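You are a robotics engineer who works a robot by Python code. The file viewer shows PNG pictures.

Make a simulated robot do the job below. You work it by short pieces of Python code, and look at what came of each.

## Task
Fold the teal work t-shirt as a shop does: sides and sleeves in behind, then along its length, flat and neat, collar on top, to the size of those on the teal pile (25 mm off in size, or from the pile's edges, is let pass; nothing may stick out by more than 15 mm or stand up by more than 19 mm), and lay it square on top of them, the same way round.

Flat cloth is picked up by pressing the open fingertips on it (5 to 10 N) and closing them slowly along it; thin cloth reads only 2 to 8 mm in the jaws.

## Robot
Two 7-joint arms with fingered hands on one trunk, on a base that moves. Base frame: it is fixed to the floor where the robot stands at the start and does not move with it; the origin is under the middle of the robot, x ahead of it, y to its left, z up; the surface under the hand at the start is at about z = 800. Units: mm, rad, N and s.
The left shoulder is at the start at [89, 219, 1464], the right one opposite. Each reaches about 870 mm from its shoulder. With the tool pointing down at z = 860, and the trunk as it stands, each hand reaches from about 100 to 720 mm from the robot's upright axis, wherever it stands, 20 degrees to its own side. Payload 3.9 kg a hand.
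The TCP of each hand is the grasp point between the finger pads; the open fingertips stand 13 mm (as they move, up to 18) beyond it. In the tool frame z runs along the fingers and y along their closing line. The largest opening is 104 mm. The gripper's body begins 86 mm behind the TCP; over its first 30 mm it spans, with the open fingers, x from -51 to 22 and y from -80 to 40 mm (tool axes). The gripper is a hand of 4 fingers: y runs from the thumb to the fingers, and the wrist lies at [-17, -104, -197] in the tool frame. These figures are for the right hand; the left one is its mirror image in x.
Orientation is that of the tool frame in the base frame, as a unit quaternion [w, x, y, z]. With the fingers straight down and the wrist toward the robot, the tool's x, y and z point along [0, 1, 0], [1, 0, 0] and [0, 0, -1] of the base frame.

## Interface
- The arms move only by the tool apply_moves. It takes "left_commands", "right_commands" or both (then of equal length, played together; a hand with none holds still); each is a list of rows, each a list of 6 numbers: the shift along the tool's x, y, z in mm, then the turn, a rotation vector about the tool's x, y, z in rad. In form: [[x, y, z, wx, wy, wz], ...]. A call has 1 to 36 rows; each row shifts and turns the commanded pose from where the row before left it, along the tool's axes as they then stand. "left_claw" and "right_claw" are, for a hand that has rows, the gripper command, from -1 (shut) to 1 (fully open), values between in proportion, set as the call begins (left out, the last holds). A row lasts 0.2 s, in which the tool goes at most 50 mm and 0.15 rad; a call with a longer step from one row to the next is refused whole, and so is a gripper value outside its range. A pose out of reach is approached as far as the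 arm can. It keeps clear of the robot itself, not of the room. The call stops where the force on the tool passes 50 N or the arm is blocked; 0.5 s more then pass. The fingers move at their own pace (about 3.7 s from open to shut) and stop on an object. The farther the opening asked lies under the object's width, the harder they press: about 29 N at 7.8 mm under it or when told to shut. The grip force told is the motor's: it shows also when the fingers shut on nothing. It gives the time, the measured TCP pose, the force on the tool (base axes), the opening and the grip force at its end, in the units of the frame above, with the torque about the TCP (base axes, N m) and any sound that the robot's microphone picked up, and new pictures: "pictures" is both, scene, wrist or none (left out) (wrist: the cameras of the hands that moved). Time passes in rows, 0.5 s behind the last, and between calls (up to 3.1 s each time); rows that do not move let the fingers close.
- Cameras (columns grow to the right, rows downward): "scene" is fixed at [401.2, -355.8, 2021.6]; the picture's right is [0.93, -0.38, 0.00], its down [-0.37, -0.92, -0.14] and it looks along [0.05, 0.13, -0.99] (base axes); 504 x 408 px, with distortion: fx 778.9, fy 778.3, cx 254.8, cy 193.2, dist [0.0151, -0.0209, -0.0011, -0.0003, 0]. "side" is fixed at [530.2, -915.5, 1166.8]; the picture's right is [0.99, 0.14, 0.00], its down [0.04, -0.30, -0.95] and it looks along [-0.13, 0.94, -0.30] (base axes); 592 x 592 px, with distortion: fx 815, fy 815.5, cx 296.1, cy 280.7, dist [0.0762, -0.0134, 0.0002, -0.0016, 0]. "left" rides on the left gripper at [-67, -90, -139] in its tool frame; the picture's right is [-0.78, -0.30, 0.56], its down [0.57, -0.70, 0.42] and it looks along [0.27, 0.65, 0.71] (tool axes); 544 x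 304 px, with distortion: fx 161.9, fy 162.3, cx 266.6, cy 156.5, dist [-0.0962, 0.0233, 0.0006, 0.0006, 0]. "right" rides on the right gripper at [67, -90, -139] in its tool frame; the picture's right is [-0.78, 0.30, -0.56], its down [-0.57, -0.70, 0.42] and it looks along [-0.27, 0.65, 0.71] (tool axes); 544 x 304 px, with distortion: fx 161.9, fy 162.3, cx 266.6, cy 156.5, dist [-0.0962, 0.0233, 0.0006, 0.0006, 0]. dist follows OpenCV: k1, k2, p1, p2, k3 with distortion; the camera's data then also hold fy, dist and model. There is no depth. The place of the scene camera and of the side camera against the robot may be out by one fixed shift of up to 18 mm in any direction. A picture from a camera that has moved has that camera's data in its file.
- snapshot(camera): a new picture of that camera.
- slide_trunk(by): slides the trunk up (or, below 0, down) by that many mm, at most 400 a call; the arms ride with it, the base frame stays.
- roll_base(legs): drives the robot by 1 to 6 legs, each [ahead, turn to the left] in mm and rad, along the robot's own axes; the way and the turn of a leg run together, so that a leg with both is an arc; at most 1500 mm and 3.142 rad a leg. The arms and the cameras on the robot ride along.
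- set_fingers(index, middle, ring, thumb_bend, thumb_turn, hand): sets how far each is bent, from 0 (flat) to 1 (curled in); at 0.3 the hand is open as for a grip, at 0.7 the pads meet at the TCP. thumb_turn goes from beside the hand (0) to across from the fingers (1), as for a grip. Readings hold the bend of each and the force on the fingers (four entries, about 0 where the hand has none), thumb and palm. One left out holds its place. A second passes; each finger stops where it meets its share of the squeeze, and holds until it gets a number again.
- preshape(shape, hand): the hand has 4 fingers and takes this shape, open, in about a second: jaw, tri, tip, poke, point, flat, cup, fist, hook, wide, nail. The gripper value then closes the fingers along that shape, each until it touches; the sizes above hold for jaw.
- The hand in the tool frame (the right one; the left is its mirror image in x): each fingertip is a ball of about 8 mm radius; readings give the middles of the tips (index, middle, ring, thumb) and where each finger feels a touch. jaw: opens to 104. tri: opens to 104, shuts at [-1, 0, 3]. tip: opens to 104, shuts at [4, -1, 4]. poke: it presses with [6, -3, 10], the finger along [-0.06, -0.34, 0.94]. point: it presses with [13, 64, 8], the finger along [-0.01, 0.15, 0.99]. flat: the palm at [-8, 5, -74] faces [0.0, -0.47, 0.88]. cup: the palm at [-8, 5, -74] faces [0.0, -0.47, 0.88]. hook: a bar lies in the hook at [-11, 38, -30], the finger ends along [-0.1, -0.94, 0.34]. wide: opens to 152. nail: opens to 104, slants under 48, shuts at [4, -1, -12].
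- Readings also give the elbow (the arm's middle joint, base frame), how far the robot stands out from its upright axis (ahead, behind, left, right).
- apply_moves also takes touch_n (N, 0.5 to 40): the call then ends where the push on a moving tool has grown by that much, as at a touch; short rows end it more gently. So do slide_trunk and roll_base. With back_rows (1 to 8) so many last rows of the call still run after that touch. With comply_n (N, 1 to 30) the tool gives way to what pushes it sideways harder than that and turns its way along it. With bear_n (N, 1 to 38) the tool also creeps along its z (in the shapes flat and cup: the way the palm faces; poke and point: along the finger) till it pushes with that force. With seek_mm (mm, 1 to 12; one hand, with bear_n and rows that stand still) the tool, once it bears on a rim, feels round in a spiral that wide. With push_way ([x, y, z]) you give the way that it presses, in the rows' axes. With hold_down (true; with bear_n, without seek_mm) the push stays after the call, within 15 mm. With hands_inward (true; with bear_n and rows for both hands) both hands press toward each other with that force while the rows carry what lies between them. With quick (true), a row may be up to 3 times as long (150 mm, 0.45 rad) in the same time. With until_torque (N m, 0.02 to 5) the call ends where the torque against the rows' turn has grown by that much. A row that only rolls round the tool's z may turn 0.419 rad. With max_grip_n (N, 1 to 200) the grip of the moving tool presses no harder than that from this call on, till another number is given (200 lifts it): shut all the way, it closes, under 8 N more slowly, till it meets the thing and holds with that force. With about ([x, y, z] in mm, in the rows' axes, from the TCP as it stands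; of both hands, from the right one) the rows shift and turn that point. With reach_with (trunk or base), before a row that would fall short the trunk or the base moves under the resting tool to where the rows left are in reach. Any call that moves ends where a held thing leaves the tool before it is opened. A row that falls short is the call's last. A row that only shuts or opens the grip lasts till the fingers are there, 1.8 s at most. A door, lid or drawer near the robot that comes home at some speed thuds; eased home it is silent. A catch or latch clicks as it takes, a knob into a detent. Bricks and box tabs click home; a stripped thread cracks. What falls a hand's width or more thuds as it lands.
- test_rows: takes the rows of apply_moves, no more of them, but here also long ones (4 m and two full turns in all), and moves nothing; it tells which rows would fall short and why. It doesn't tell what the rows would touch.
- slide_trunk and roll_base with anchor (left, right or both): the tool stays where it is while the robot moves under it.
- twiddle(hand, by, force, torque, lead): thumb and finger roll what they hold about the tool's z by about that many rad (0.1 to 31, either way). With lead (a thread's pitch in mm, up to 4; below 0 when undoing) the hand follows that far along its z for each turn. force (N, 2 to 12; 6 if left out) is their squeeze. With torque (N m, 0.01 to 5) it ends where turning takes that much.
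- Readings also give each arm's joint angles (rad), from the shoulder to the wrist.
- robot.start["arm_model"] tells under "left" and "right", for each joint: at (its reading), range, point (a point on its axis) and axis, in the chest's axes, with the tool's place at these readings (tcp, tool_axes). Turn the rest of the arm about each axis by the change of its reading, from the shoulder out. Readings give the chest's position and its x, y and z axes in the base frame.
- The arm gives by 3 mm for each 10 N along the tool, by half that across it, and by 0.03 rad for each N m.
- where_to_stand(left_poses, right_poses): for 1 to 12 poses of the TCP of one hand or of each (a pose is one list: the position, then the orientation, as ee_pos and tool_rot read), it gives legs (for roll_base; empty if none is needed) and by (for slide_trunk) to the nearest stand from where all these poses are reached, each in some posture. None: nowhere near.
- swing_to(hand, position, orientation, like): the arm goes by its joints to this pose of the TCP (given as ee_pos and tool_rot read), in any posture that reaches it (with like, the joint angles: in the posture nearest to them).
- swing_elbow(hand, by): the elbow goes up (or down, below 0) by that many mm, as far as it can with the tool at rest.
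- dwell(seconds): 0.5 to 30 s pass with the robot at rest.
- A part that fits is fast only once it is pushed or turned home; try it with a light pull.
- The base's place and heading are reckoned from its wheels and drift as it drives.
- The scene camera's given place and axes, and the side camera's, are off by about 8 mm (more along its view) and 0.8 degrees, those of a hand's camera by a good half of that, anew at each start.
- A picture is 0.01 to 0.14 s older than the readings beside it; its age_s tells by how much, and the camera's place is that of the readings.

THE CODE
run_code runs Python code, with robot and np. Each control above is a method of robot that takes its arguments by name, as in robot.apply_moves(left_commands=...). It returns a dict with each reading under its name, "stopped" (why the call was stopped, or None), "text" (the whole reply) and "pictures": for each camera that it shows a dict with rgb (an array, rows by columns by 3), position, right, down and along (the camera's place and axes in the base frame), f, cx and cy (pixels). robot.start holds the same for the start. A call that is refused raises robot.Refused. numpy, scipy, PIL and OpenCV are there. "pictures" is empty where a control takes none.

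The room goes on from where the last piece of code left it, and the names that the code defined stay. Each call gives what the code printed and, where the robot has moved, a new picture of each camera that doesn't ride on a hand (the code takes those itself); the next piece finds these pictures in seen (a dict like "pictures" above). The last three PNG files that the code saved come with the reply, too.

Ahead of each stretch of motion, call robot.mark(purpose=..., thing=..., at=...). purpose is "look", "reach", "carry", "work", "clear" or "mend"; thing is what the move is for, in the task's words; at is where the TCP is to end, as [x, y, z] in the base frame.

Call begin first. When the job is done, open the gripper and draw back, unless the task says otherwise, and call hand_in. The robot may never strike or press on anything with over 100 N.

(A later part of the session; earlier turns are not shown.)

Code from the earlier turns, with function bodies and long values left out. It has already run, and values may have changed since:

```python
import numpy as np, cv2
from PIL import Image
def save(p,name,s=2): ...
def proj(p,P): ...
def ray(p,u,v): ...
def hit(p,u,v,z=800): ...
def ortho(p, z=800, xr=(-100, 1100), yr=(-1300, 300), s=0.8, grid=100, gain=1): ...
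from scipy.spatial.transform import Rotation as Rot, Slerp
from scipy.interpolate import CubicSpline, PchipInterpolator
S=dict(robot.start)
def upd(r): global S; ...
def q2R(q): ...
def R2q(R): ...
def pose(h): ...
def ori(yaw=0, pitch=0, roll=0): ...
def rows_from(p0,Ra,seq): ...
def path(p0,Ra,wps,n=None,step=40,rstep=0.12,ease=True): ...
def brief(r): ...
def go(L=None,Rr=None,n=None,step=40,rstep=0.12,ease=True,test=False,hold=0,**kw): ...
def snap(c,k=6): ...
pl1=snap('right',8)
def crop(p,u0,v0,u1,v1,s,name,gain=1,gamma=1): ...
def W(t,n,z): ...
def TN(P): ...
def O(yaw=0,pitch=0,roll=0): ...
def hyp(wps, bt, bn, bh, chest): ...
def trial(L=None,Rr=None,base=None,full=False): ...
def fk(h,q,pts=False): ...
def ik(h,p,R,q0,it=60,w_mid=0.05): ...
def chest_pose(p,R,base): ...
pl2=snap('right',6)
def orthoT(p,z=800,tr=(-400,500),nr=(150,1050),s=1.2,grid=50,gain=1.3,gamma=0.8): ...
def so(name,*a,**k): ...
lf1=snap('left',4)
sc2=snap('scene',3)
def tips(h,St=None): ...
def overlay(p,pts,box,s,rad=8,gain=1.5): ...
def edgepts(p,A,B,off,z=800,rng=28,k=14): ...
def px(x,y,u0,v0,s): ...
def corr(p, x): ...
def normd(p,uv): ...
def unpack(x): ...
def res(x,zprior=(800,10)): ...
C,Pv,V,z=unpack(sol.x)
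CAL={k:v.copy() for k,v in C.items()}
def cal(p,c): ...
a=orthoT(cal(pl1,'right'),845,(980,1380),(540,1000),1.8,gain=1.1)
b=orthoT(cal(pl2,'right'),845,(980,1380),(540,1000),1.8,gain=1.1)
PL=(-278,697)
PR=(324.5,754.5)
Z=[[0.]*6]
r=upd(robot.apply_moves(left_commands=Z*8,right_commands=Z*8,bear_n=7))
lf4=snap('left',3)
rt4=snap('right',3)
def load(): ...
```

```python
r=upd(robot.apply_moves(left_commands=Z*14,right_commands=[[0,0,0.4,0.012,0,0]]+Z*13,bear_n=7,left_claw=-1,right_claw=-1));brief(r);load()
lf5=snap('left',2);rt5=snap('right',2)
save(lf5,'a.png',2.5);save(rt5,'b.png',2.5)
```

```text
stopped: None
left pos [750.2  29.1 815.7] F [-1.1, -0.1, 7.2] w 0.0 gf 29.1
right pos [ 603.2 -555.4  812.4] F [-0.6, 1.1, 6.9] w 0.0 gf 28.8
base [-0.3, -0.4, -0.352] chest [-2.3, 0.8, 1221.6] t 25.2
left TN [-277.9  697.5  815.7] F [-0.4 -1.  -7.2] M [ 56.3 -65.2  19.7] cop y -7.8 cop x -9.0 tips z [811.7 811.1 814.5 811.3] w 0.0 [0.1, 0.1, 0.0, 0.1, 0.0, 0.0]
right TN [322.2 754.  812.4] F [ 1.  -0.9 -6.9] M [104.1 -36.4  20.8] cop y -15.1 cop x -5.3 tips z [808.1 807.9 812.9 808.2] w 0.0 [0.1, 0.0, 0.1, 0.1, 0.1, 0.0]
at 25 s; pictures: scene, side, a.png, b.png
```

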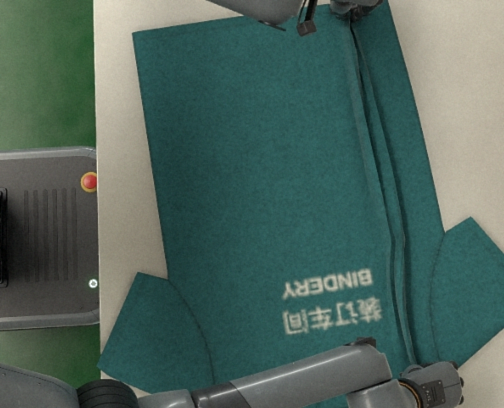

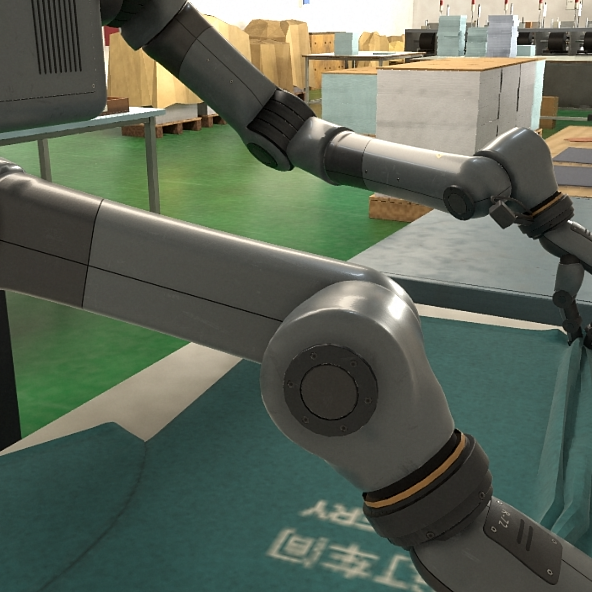

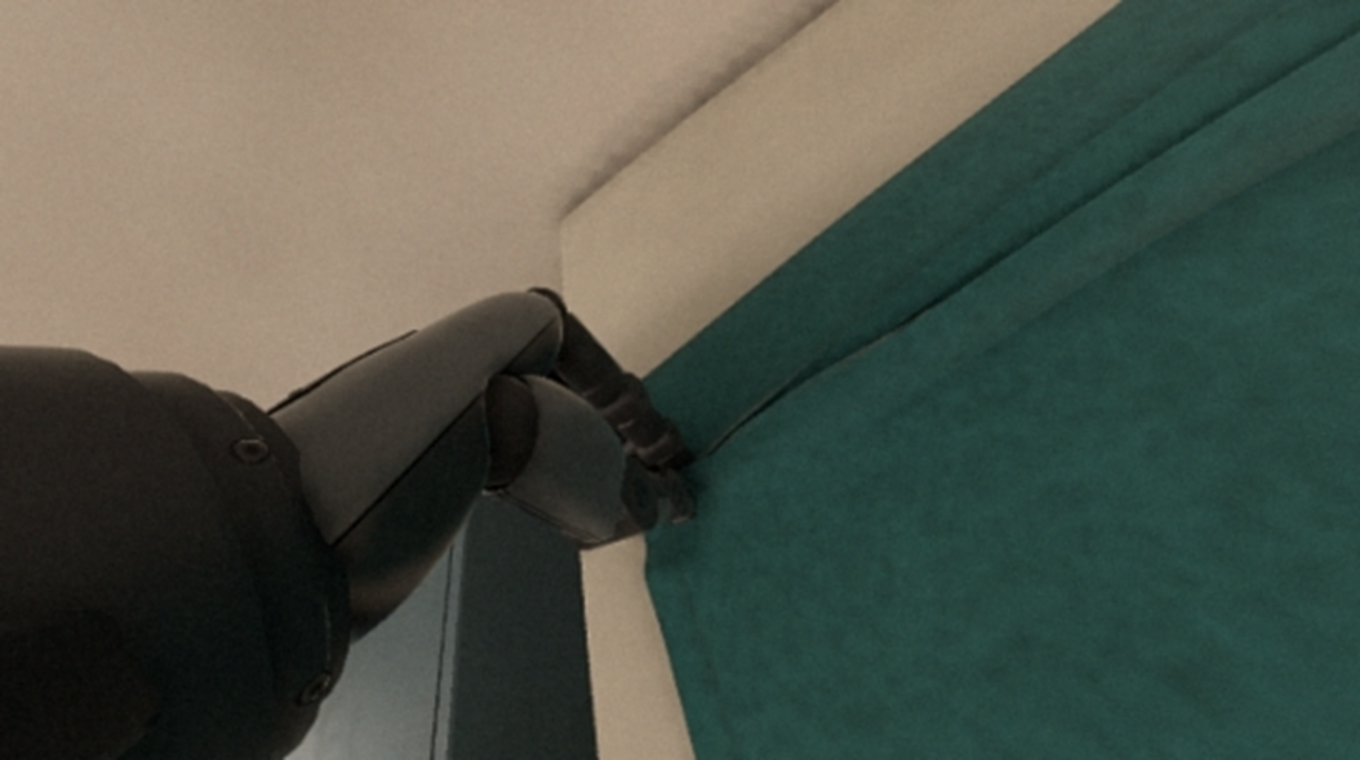

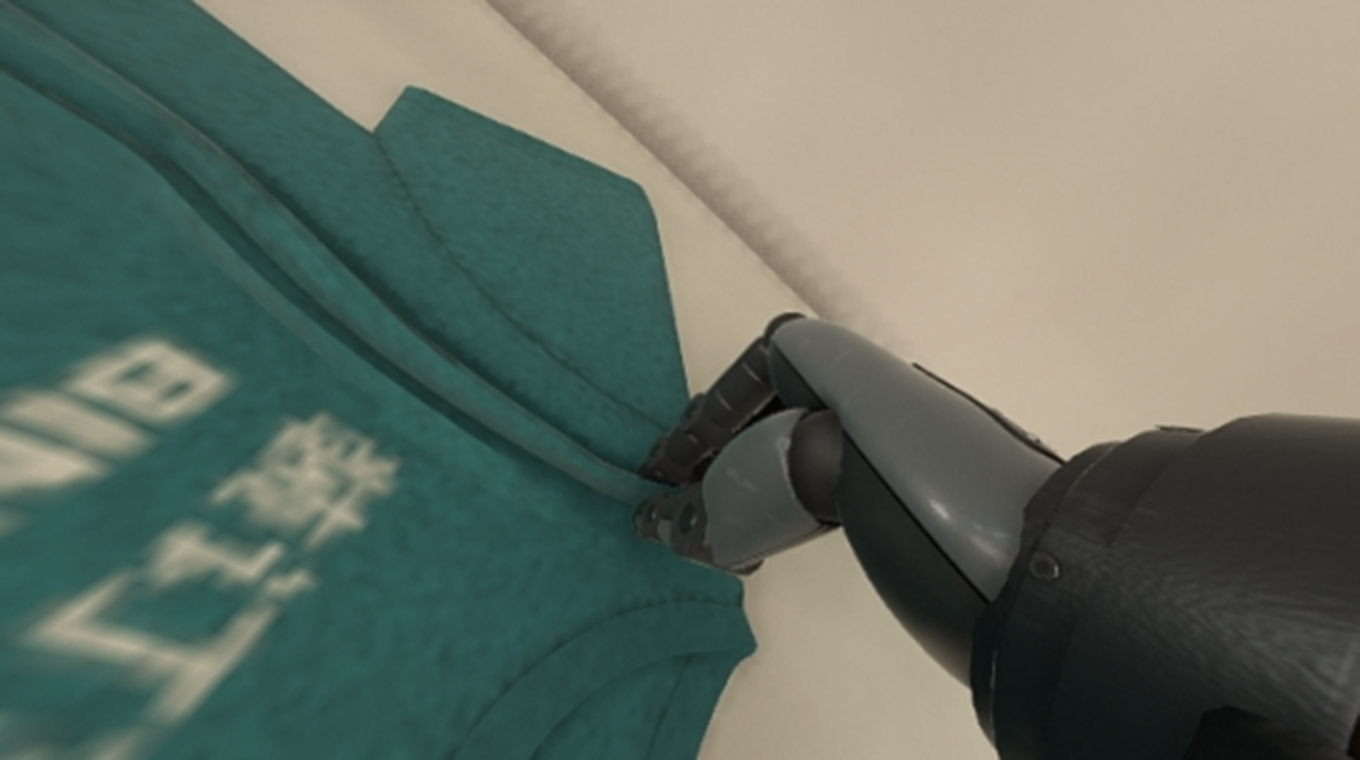

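```python
so('c.png',cal(snap('scene',2),'scene'),801,(-400,600),(100,1000),gain=1.1)
robot.mark(purpose='work',thing='teal work t-shirt: lift by the fold line, first side falls in behind',at=[float(x) for x in W(340,860,1330)])
r=go(L=[(W(-278,700,930),O(4,8))],Rr=[(W(325,750,930),O(4,8))],step=25);load()
save(snap('left',2),'a.png',2.5);save(snap('right',2),'b.png',2.5)
```

```text
stopped: None
left pos [752.7  28.6 924.1] F [-0.1, -0.8, -0.6] w 0.0 gf 28.9
right pos [ 598.6 -558.   925.2] F [0.4, 1.1, -0.6] w 0.0 gf 29.0
base [-0.3, -0.4, -0.352] chest [0.6, -0.2, 1221.5] t 27.0
left TN [-278.2  700.   924.1] F [-0.8  0.   0.6] M [  8.4 -44.8   4.2] cop y None cop x None tips z [920.5 920.2 923.1 917.9] w 0.0 [0.0, 0.1, 0.0, 0.0, 0.1, 0.0]
right TN [326.2 750.5 925.2] F [1.2 0.  0.6] M [ 0.2 -4.2 29.7] cop y None cop x None tips z [921.3 921.6 926.1 919.9] w 0.0 [0.0, 0.0, 0.0, 0.0, 0.1, 0.1]
at 27 s; pictures: scene, side, c.png, a.png, b.png
```

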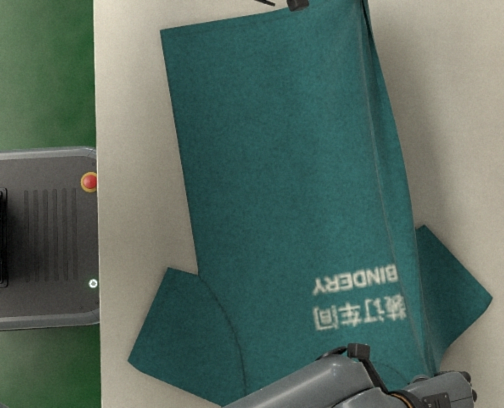

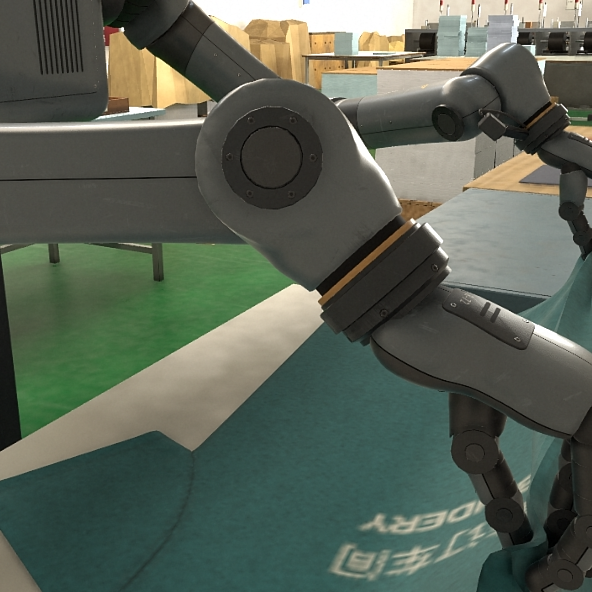

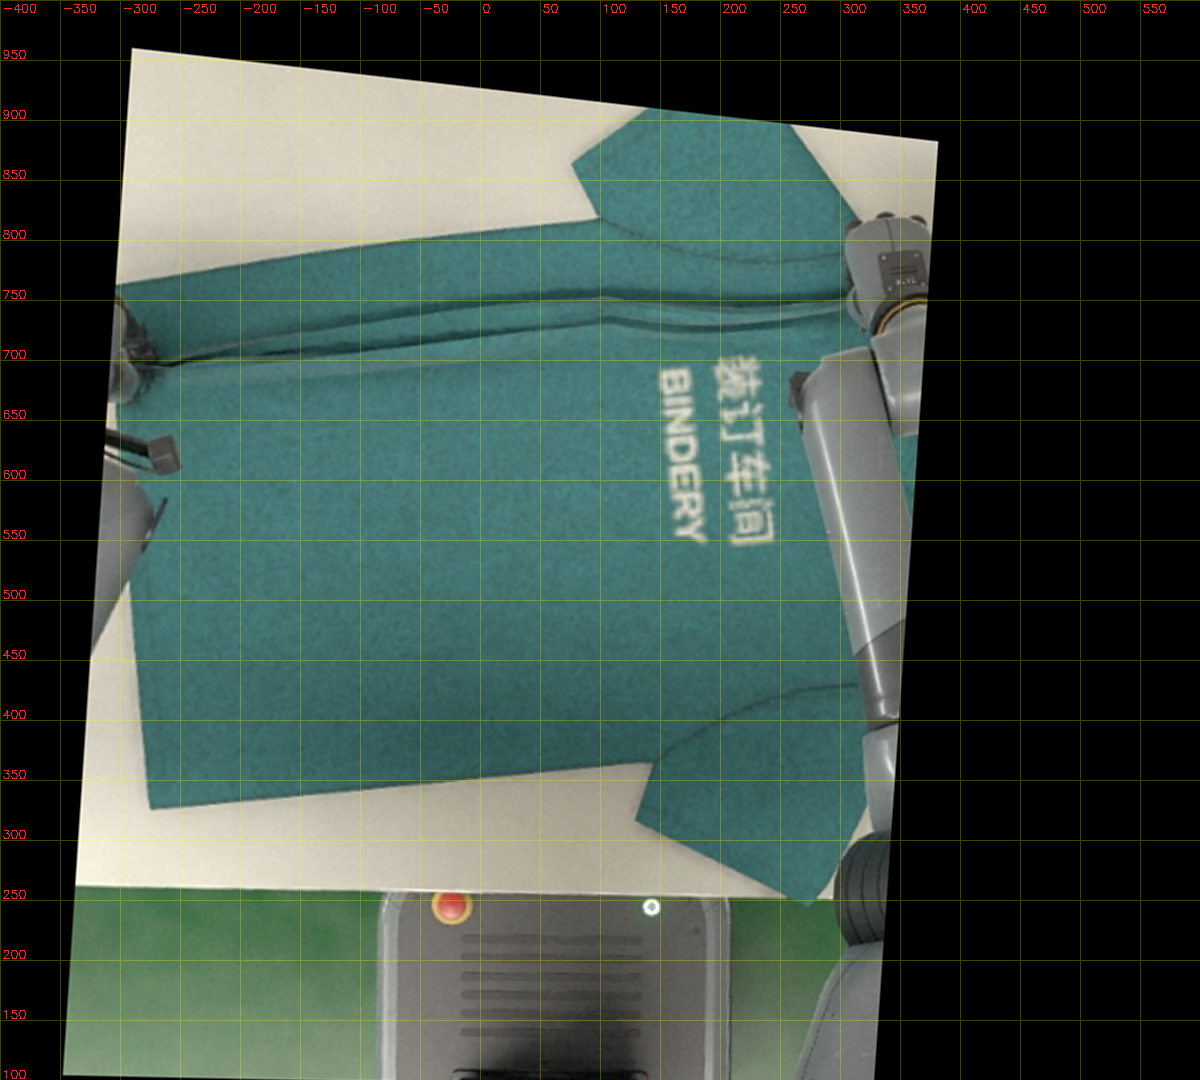

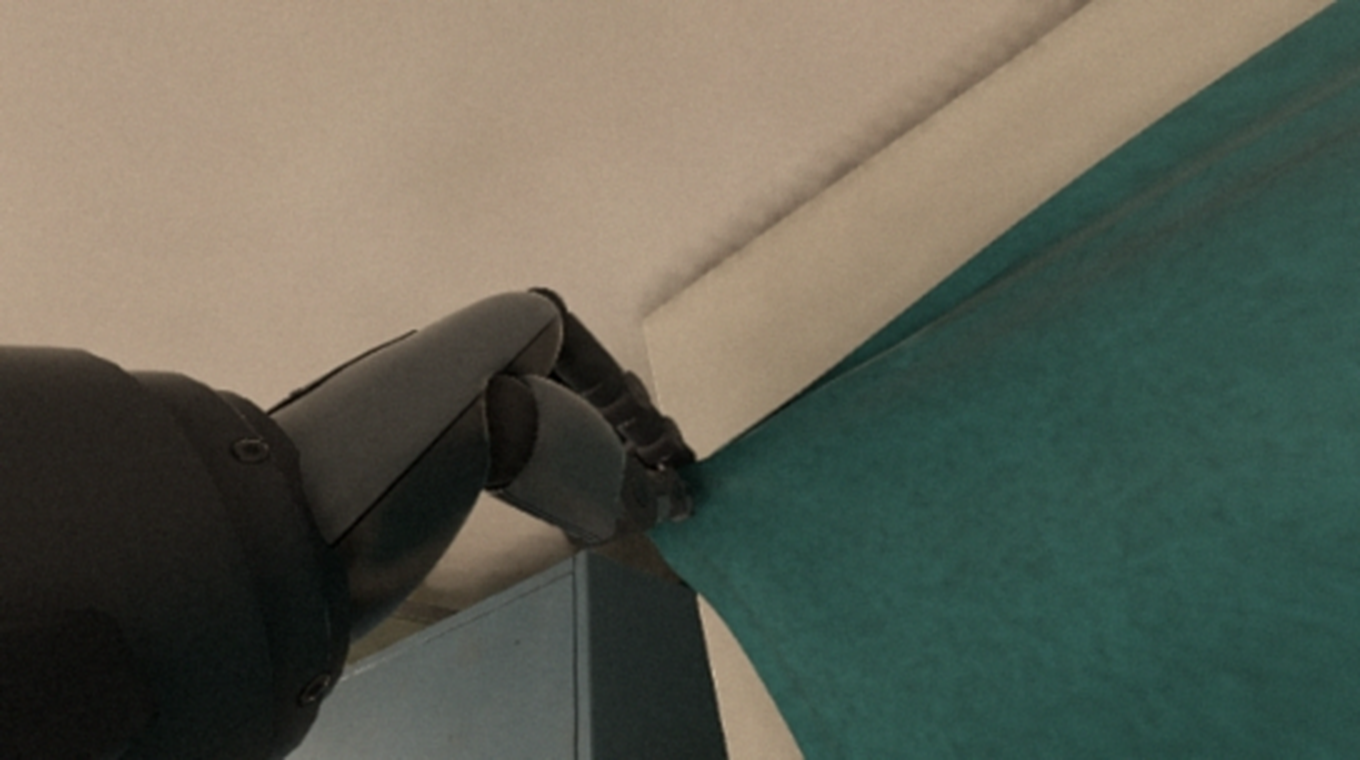

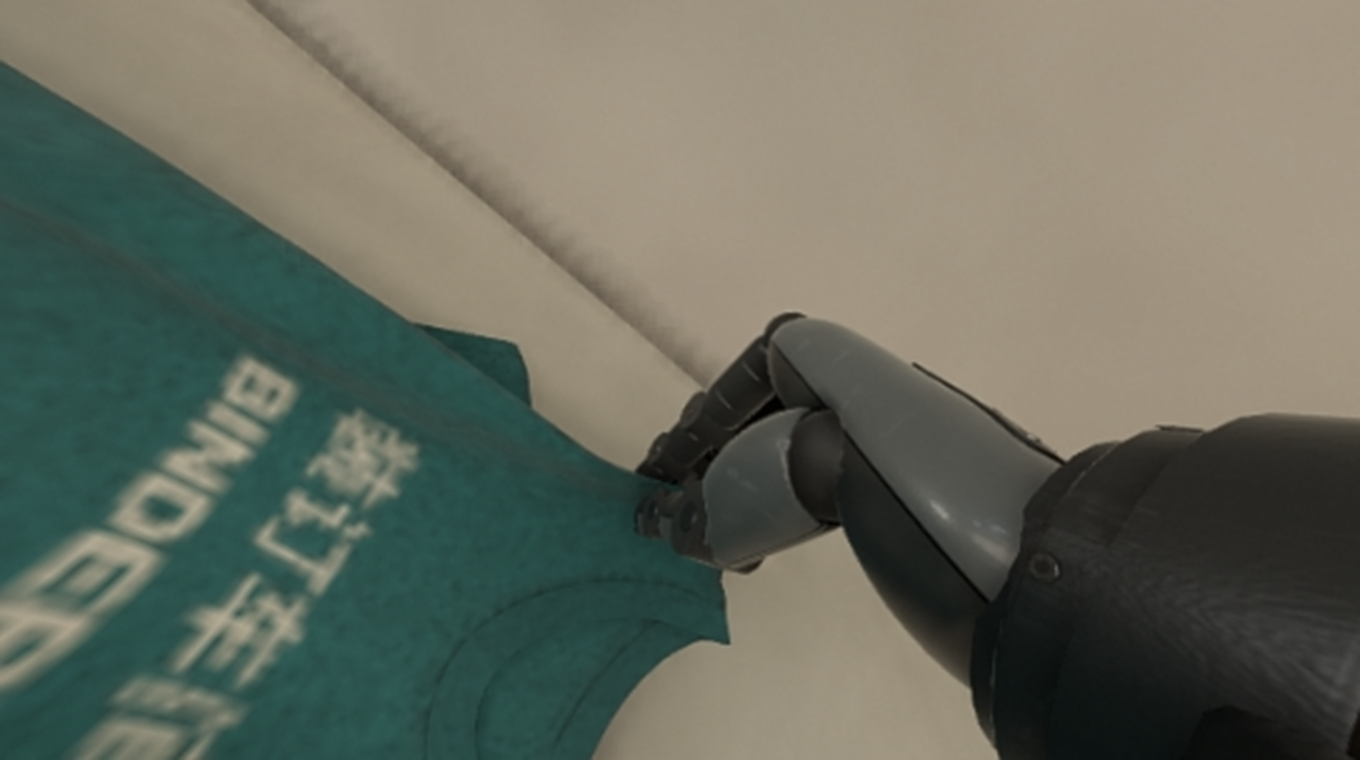

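```python
Lw=[(W(-274,712,1075),O(2.5,25)),(W(-268,800,1250),O(1,45)),(W(-266,890,1365),O(0,60))]
Rw=[(W(332,742,1075),O(2.5,25)),(W(339,812,1250),O(1,45)),(W(341.5,890,1365),O(0,60))]
La=[(W(-266,850,1335),O(0,58)),(W(-266,590,1085),O(0,48)),(W(-266,400,900),O(0,38)),(W(-266,338,828),O(0,33))]
Ra=[(W(341.5,850,1335),O(0,58)),(W(341.5,590,1085),O(0,48)),(W(341.5,400,900),O(0,38)),(W(341.5,338,828),O(0,33))]
trial(Lw+La+[(W(-266,315,835),O(0,28)),(W(-266,330,900),O(0,15))],Rw+Ra+[(W(341.5,315,835),O(0,28)),(W(341.5,330,900),O(0,15))])
```

```text
None left hand would fall short: row 9 (row 9: joint 4 at its end (1 is at the shoulder); short by 17.0 mm and 0.052 rad; another posture of the arm reaches the last pose; with reach_with the robot looks for a place from which the rows are in reach)
at 27 s; pictures: scene, side
```

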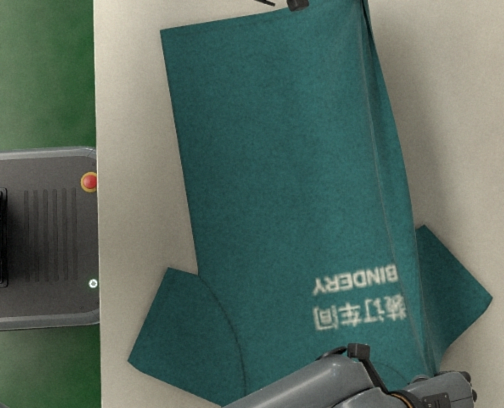

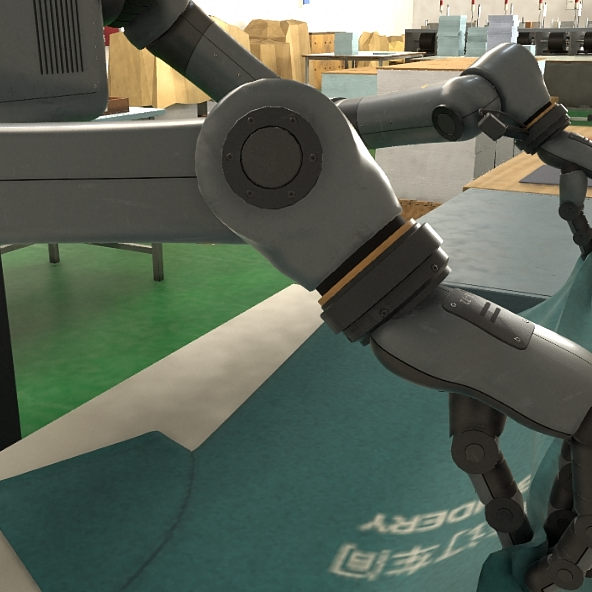

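```python
def go2(L,Rr,step=30,rstep=0.1,test=False,hold=0,n=None,ease=(True,True),**kw):
    ws={'left':[pose('left')]+list(L),'right':[pose('right')]+list(Rr)}
    seg=[max([1e-3]+[max(np.linalg.norm(np.array(w[i+1][0])-w[i][0])/step,(w[i][1].inv()*w[i+1][1]).magnitude()/rstep) for w in ws.values()]) for i in range(len(L))]
    T=np.r_[0,np.cumsum(seg)]
    if n is None: n=int(np.ceil(T[-1]))+sum(ease)
    v=np.ones(n)
    if n>=4:
        if ease[0]: v[0]=0.35;v[1]=0.75
        if ease[1]: v[-1]=0.35;v[-2]=0.75
    tt=np.clip(np.cumsum(v)/v.sum()*T[-1],0,T[-1]);a={}
    for h,w in ws.items():
        f=PchipInterpolator(T,np.array([x[0] for x in w]));sl=Slerp(T,Rot.concatenate([x[1] for x in w]))
        a[h+'_commands']=rows_from(*w[0],[(f(t),sl(t)) for t in tt])+Z*hold
    if test:
        r=robot.test_rows(**a);print(n,'\n'.join(l for l in r['text'].split('\n') if 'fingertips at' not in l));return r
    r=upd(robot.apply_moves(**a,**kw));print('rows',n,'stopped',r['stopped'],'t',r['clock']);load();return r
def wr(k=2):
    global lf,rt
    lf=cal(snap('left',k),'left');rt=cal(snap('right',k),'right')
    im=np.vstack([lf['rgb'],rt['rgb']]);im=(np.clip(im/255*1.15,0,1)**0.75*255).astype(np.uint8);save(im,'wrists.png',2.2)
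r=go2(Lw,Rw,step=32,hold=3);wr()
```

```text
rows 18 stopped None t 32.4
left TN [-268.5  888.9 1365.5] F [-1.  -0.5  0.7] M [-25.  -84.2  34.5] cop y None cop x None tips z [1367.  1367.9 1364.2 1354. ] w 0.0 [0.1, 0.0, 0.0, 0.0, 0.0, 0.0]
right TN [ 342.7  891.6 1364.4] F [ 2.  -0.7  0.4] M [-97.8 -57.4  60.4] cop y None cop x None tips z [1365.9 1366.6 1365.3 1353.1] w 0.0 [0.1, 0.1, 0.0, 0.0, 0.1, 0.0]
at 33 s; pictures: scene, side, wrists.png
```

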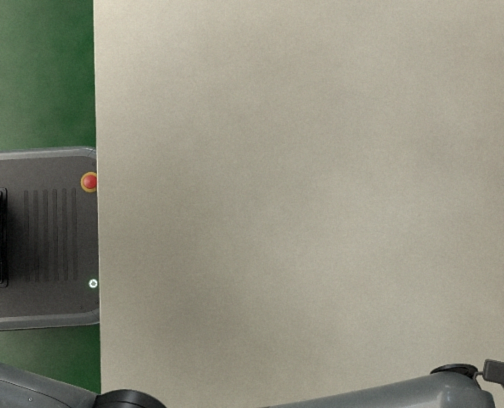

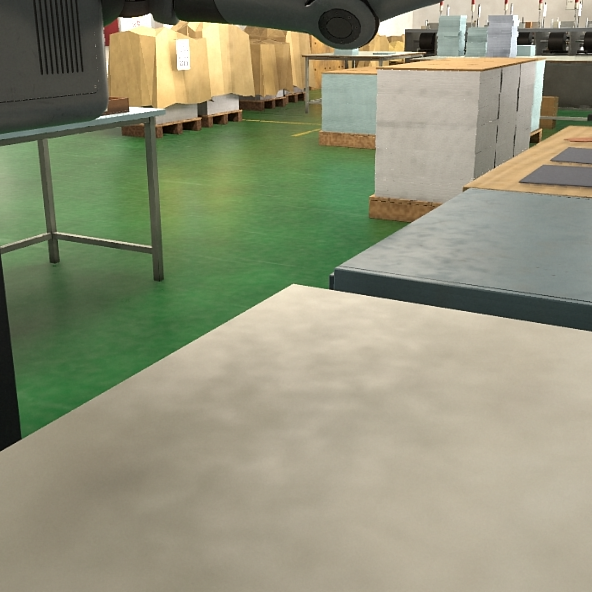

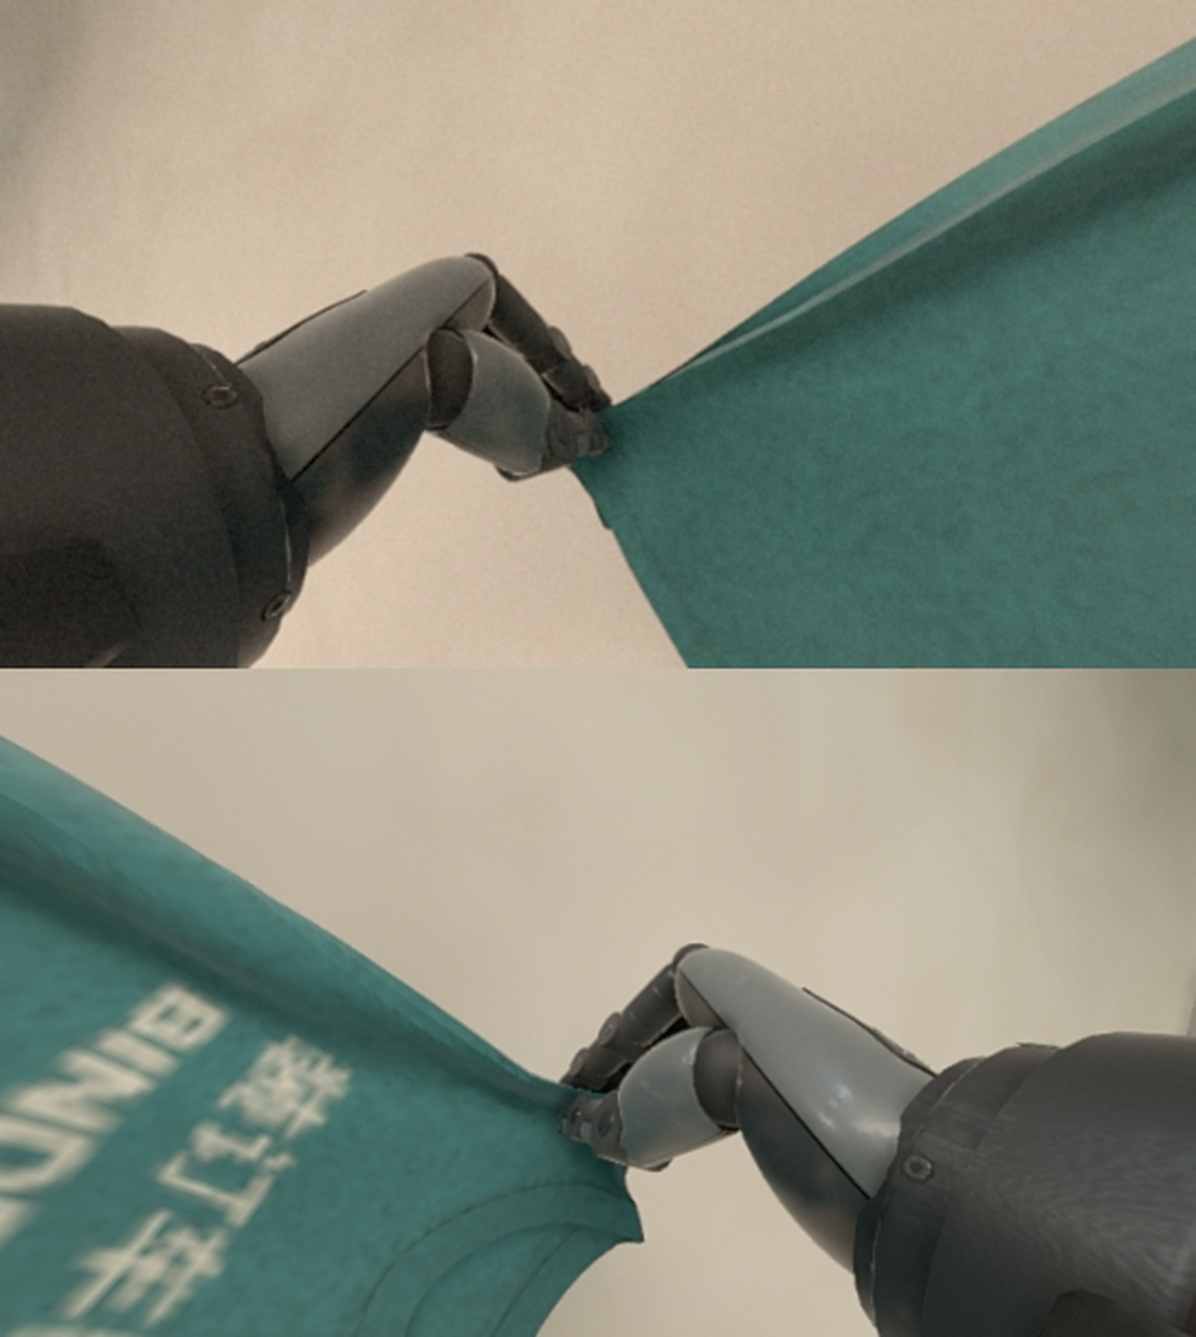

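```python
robot.mark(purpose='work',thing='teal work t-shirt: lay it face down with the first side folded in',at=[float(x) for x in W(342,338,828)])
La=[(W(-267.5,850,1335),O(0,58)),(W(-267.5,560,1060),O(0,47))]
Ra=[(W(342,850,1335),O(0,58)),(W(342,560,1060),O(0,47))]
r=go2(La,Ra,step=32);wr()
```

```text
rows 17 stopped None t 37.3
left TN [-268.2  560.4 1060.5] F [-1.4 -0.3  0.5] M [  -4.6 -116.    51.3] cop y None cop x None tips z [1060.7 1060.7 1059.4 1049.1] w 0.0 [0.0, 0.0, 0.0, 0.0, 0.0, 0.0]
right TN [ 340.6  558.6 1060.6] F [ 2.5 -0.4  0.7] M [-101.2  -33.4   51.4] cop y None cop x None tips z [1060.8 1061.1 1061.2 1050.4] w 0.0 [0.0, 0.0, 0.0, 0.0, 0.1, 0.1]
at 39 s; pictures: scene, side, wrists.png
```

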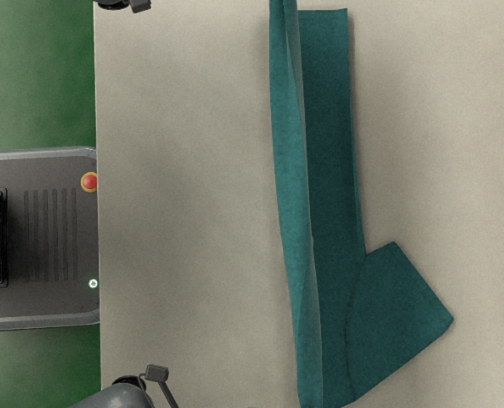

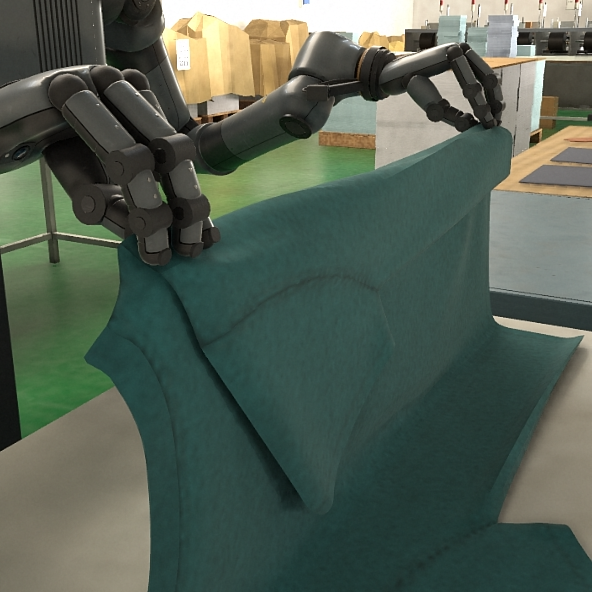

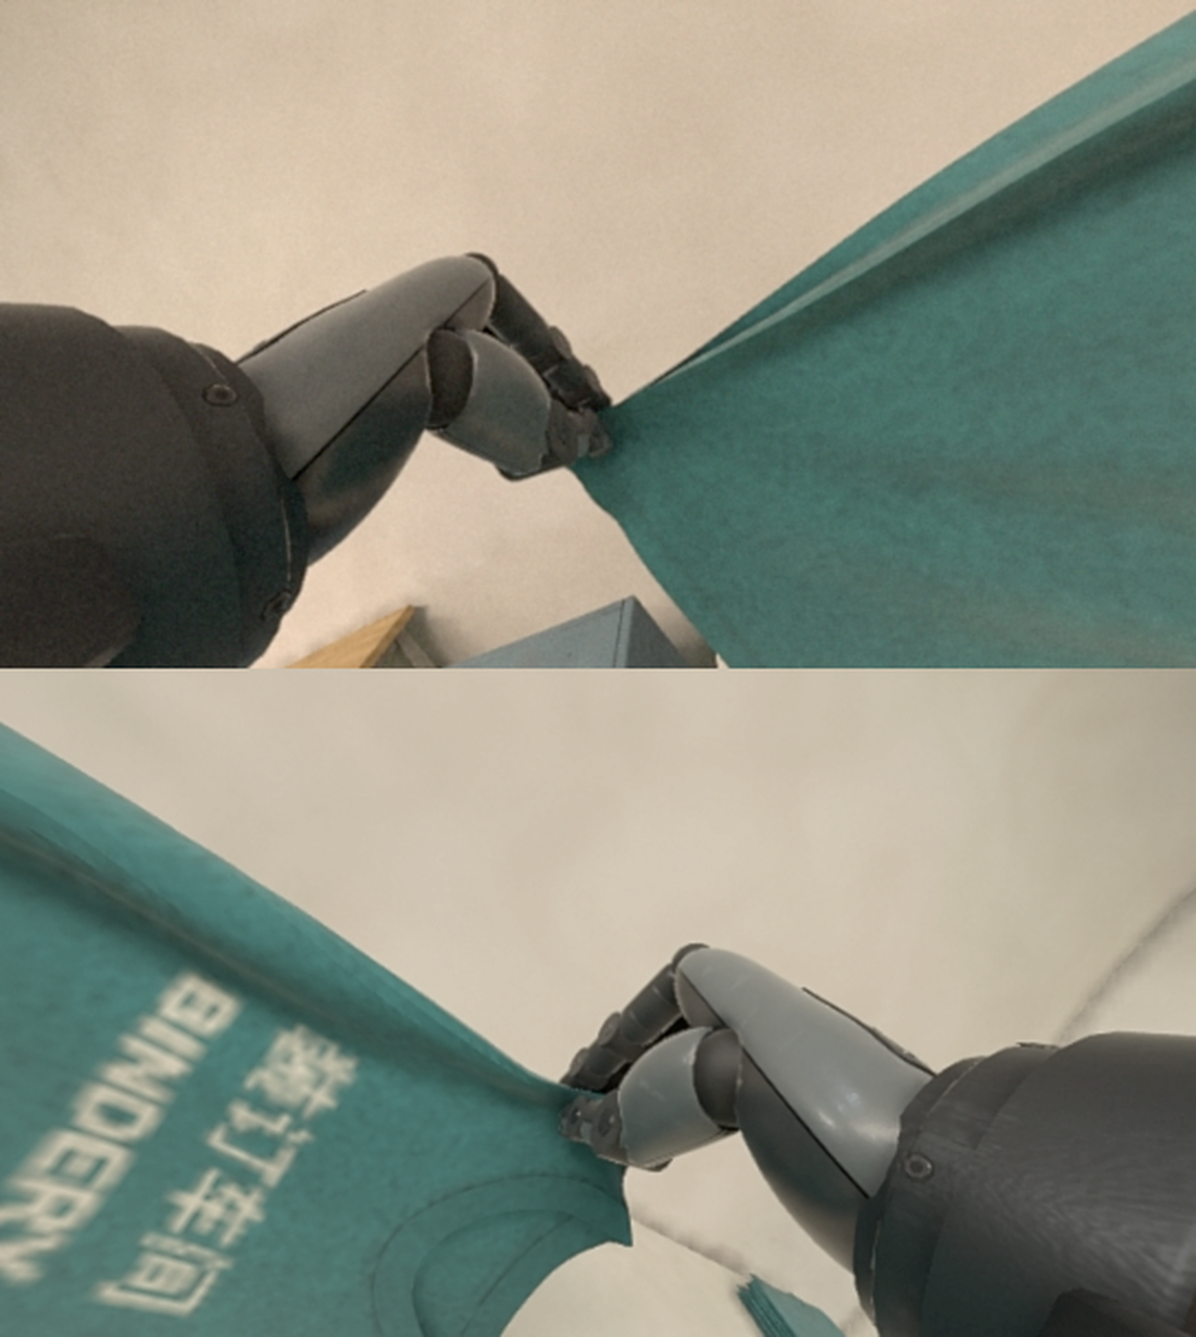

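```python
def top(name='top.png',z=803,tr=(-400,500),nr=(200,950),s=1.5,k=3,gain=1.35,grid=50):
    global sc
    sc=cal(snap('scene',k),'scene');so(name,sc,z,tr,nr,s,gain=gain,grid=grid)
def sidev(name='side.png',box=(0,0,592,592),s=2):
    global sd
    sd=cal(snap('side',3),'side');crop(sd,*box,s,name,1.3,0.75)
top();sidev()
```

```text
at 39 s; pictures: top.png, side.png
```

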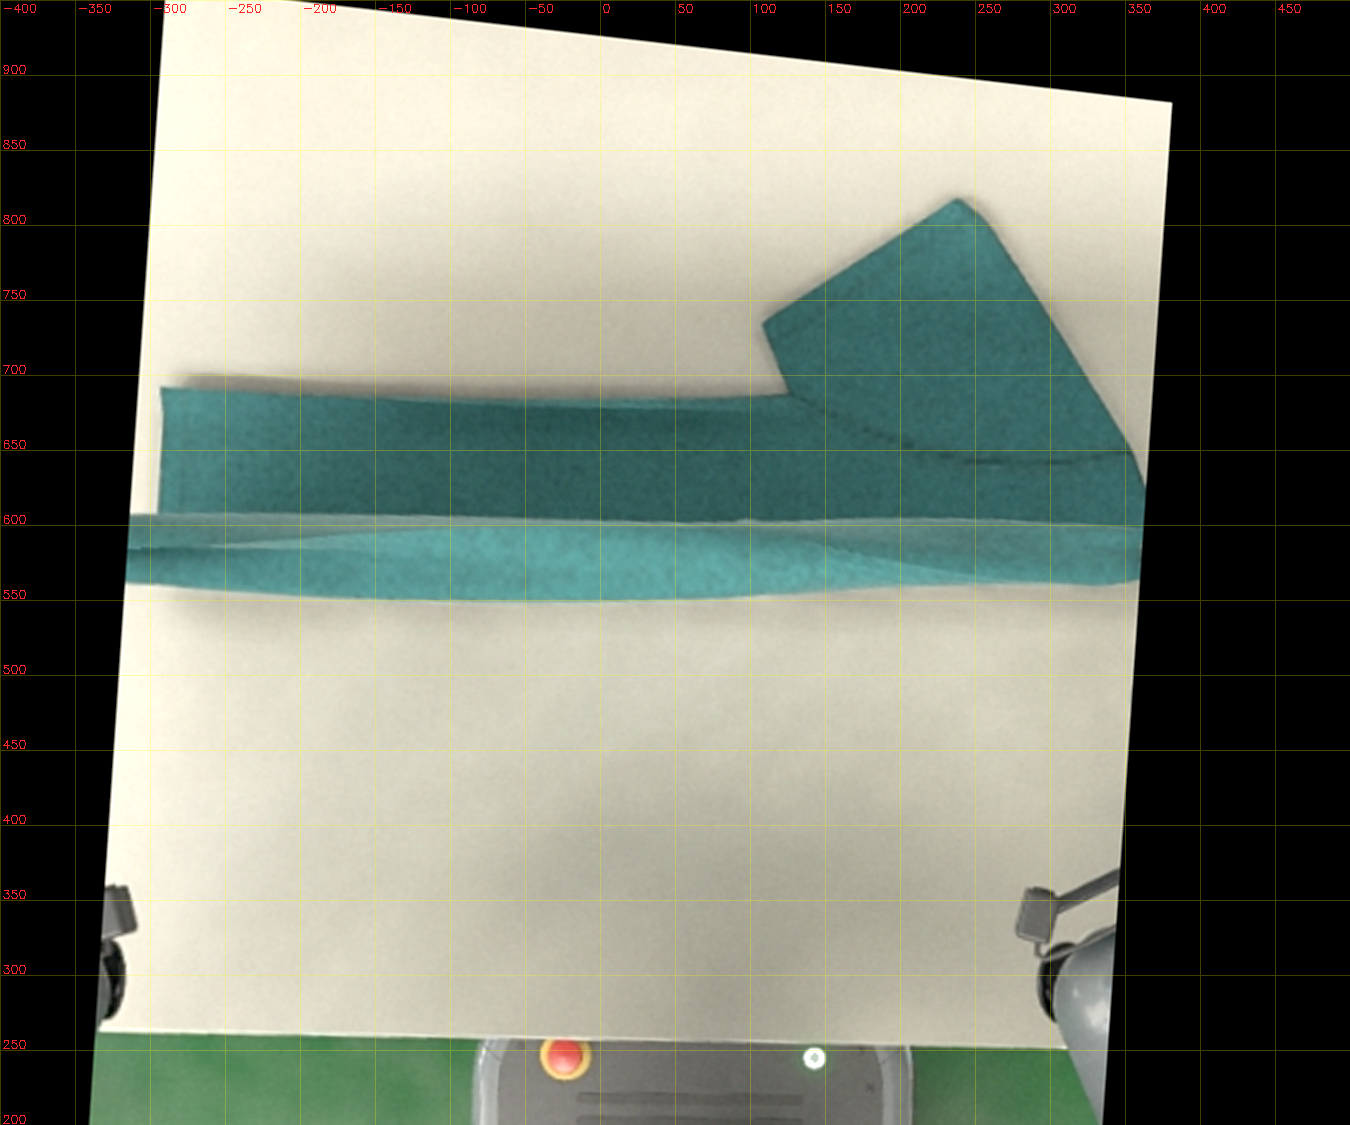

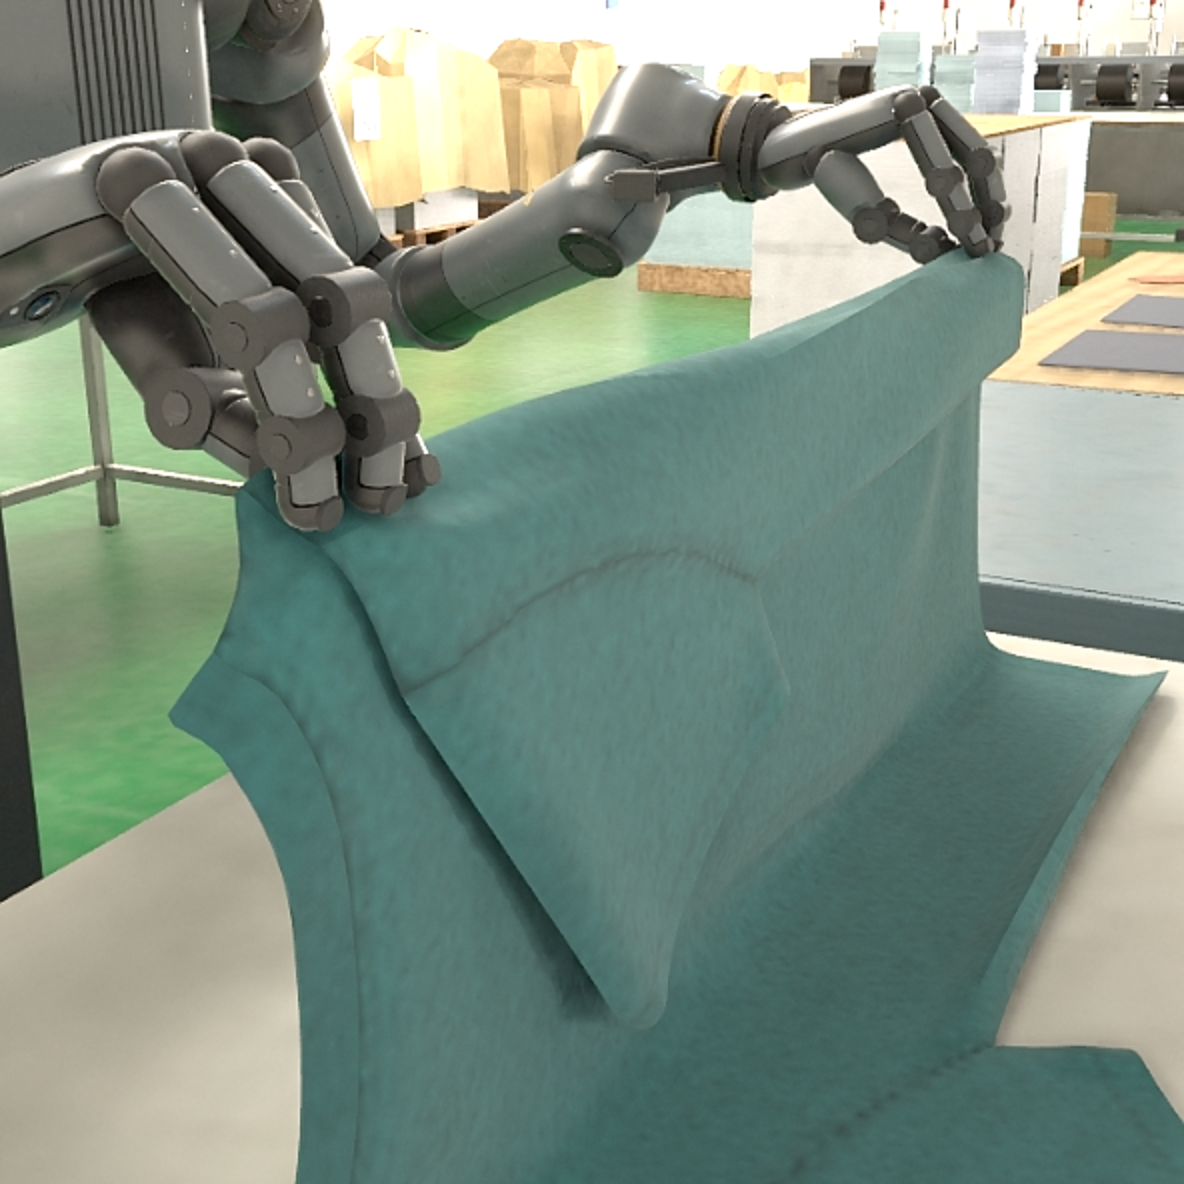

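```python
def lay(ne,pit):
    pts=[(430,945,41),(345,858,34),(ne,827,pit)]
    return [(W(-267.5,n,z),O(0,p)) for n,z,p in pts],[(W(341.5,n,z),O(0,p)) for n,z,p in pts]
for ne,pit in[(310,30),(300,28),(295,25)]:
    go2(*lay(ne,pit),test=True)
```

```text
14 every row is in reach
14 every row is in reach
14 every row is in reach
at 39 s; pictures: scene, side
```

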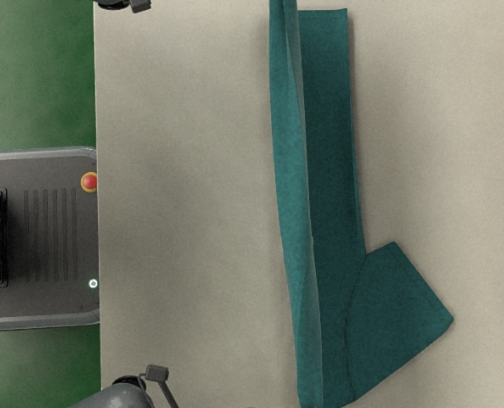

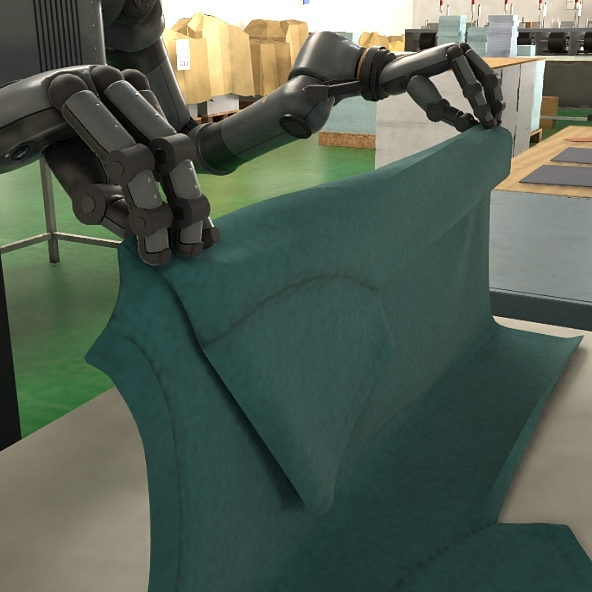

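```python
r=go2(*lay(302,29),step=28);top();sidev();wr()
```

```text
rows 15 stopped None t 42.3
left TN [-265.   301.1  827.8] F [-1.3  0.3  0.5] M [-38.5 -68.1  19.5] cop y None cop x None tips z [824.9 825.8 826.5 819. ] w 0.0 [0.1, 0.1, 0.1, 0.1, 0.0, 0.0]
right TN [341.3 301.9 827.5] F [2.3 0.3 0.2] M [-38.2 -49.8  52.5] cop y None cop x None tips z [825.9 825.7 828.  819.7] w 0.0 [0.0, 0.0, 0.0, 0.0, 0.1, 0.0]
at 42 s; pictures: scene, side, top.png, side.png, wrists.png
```

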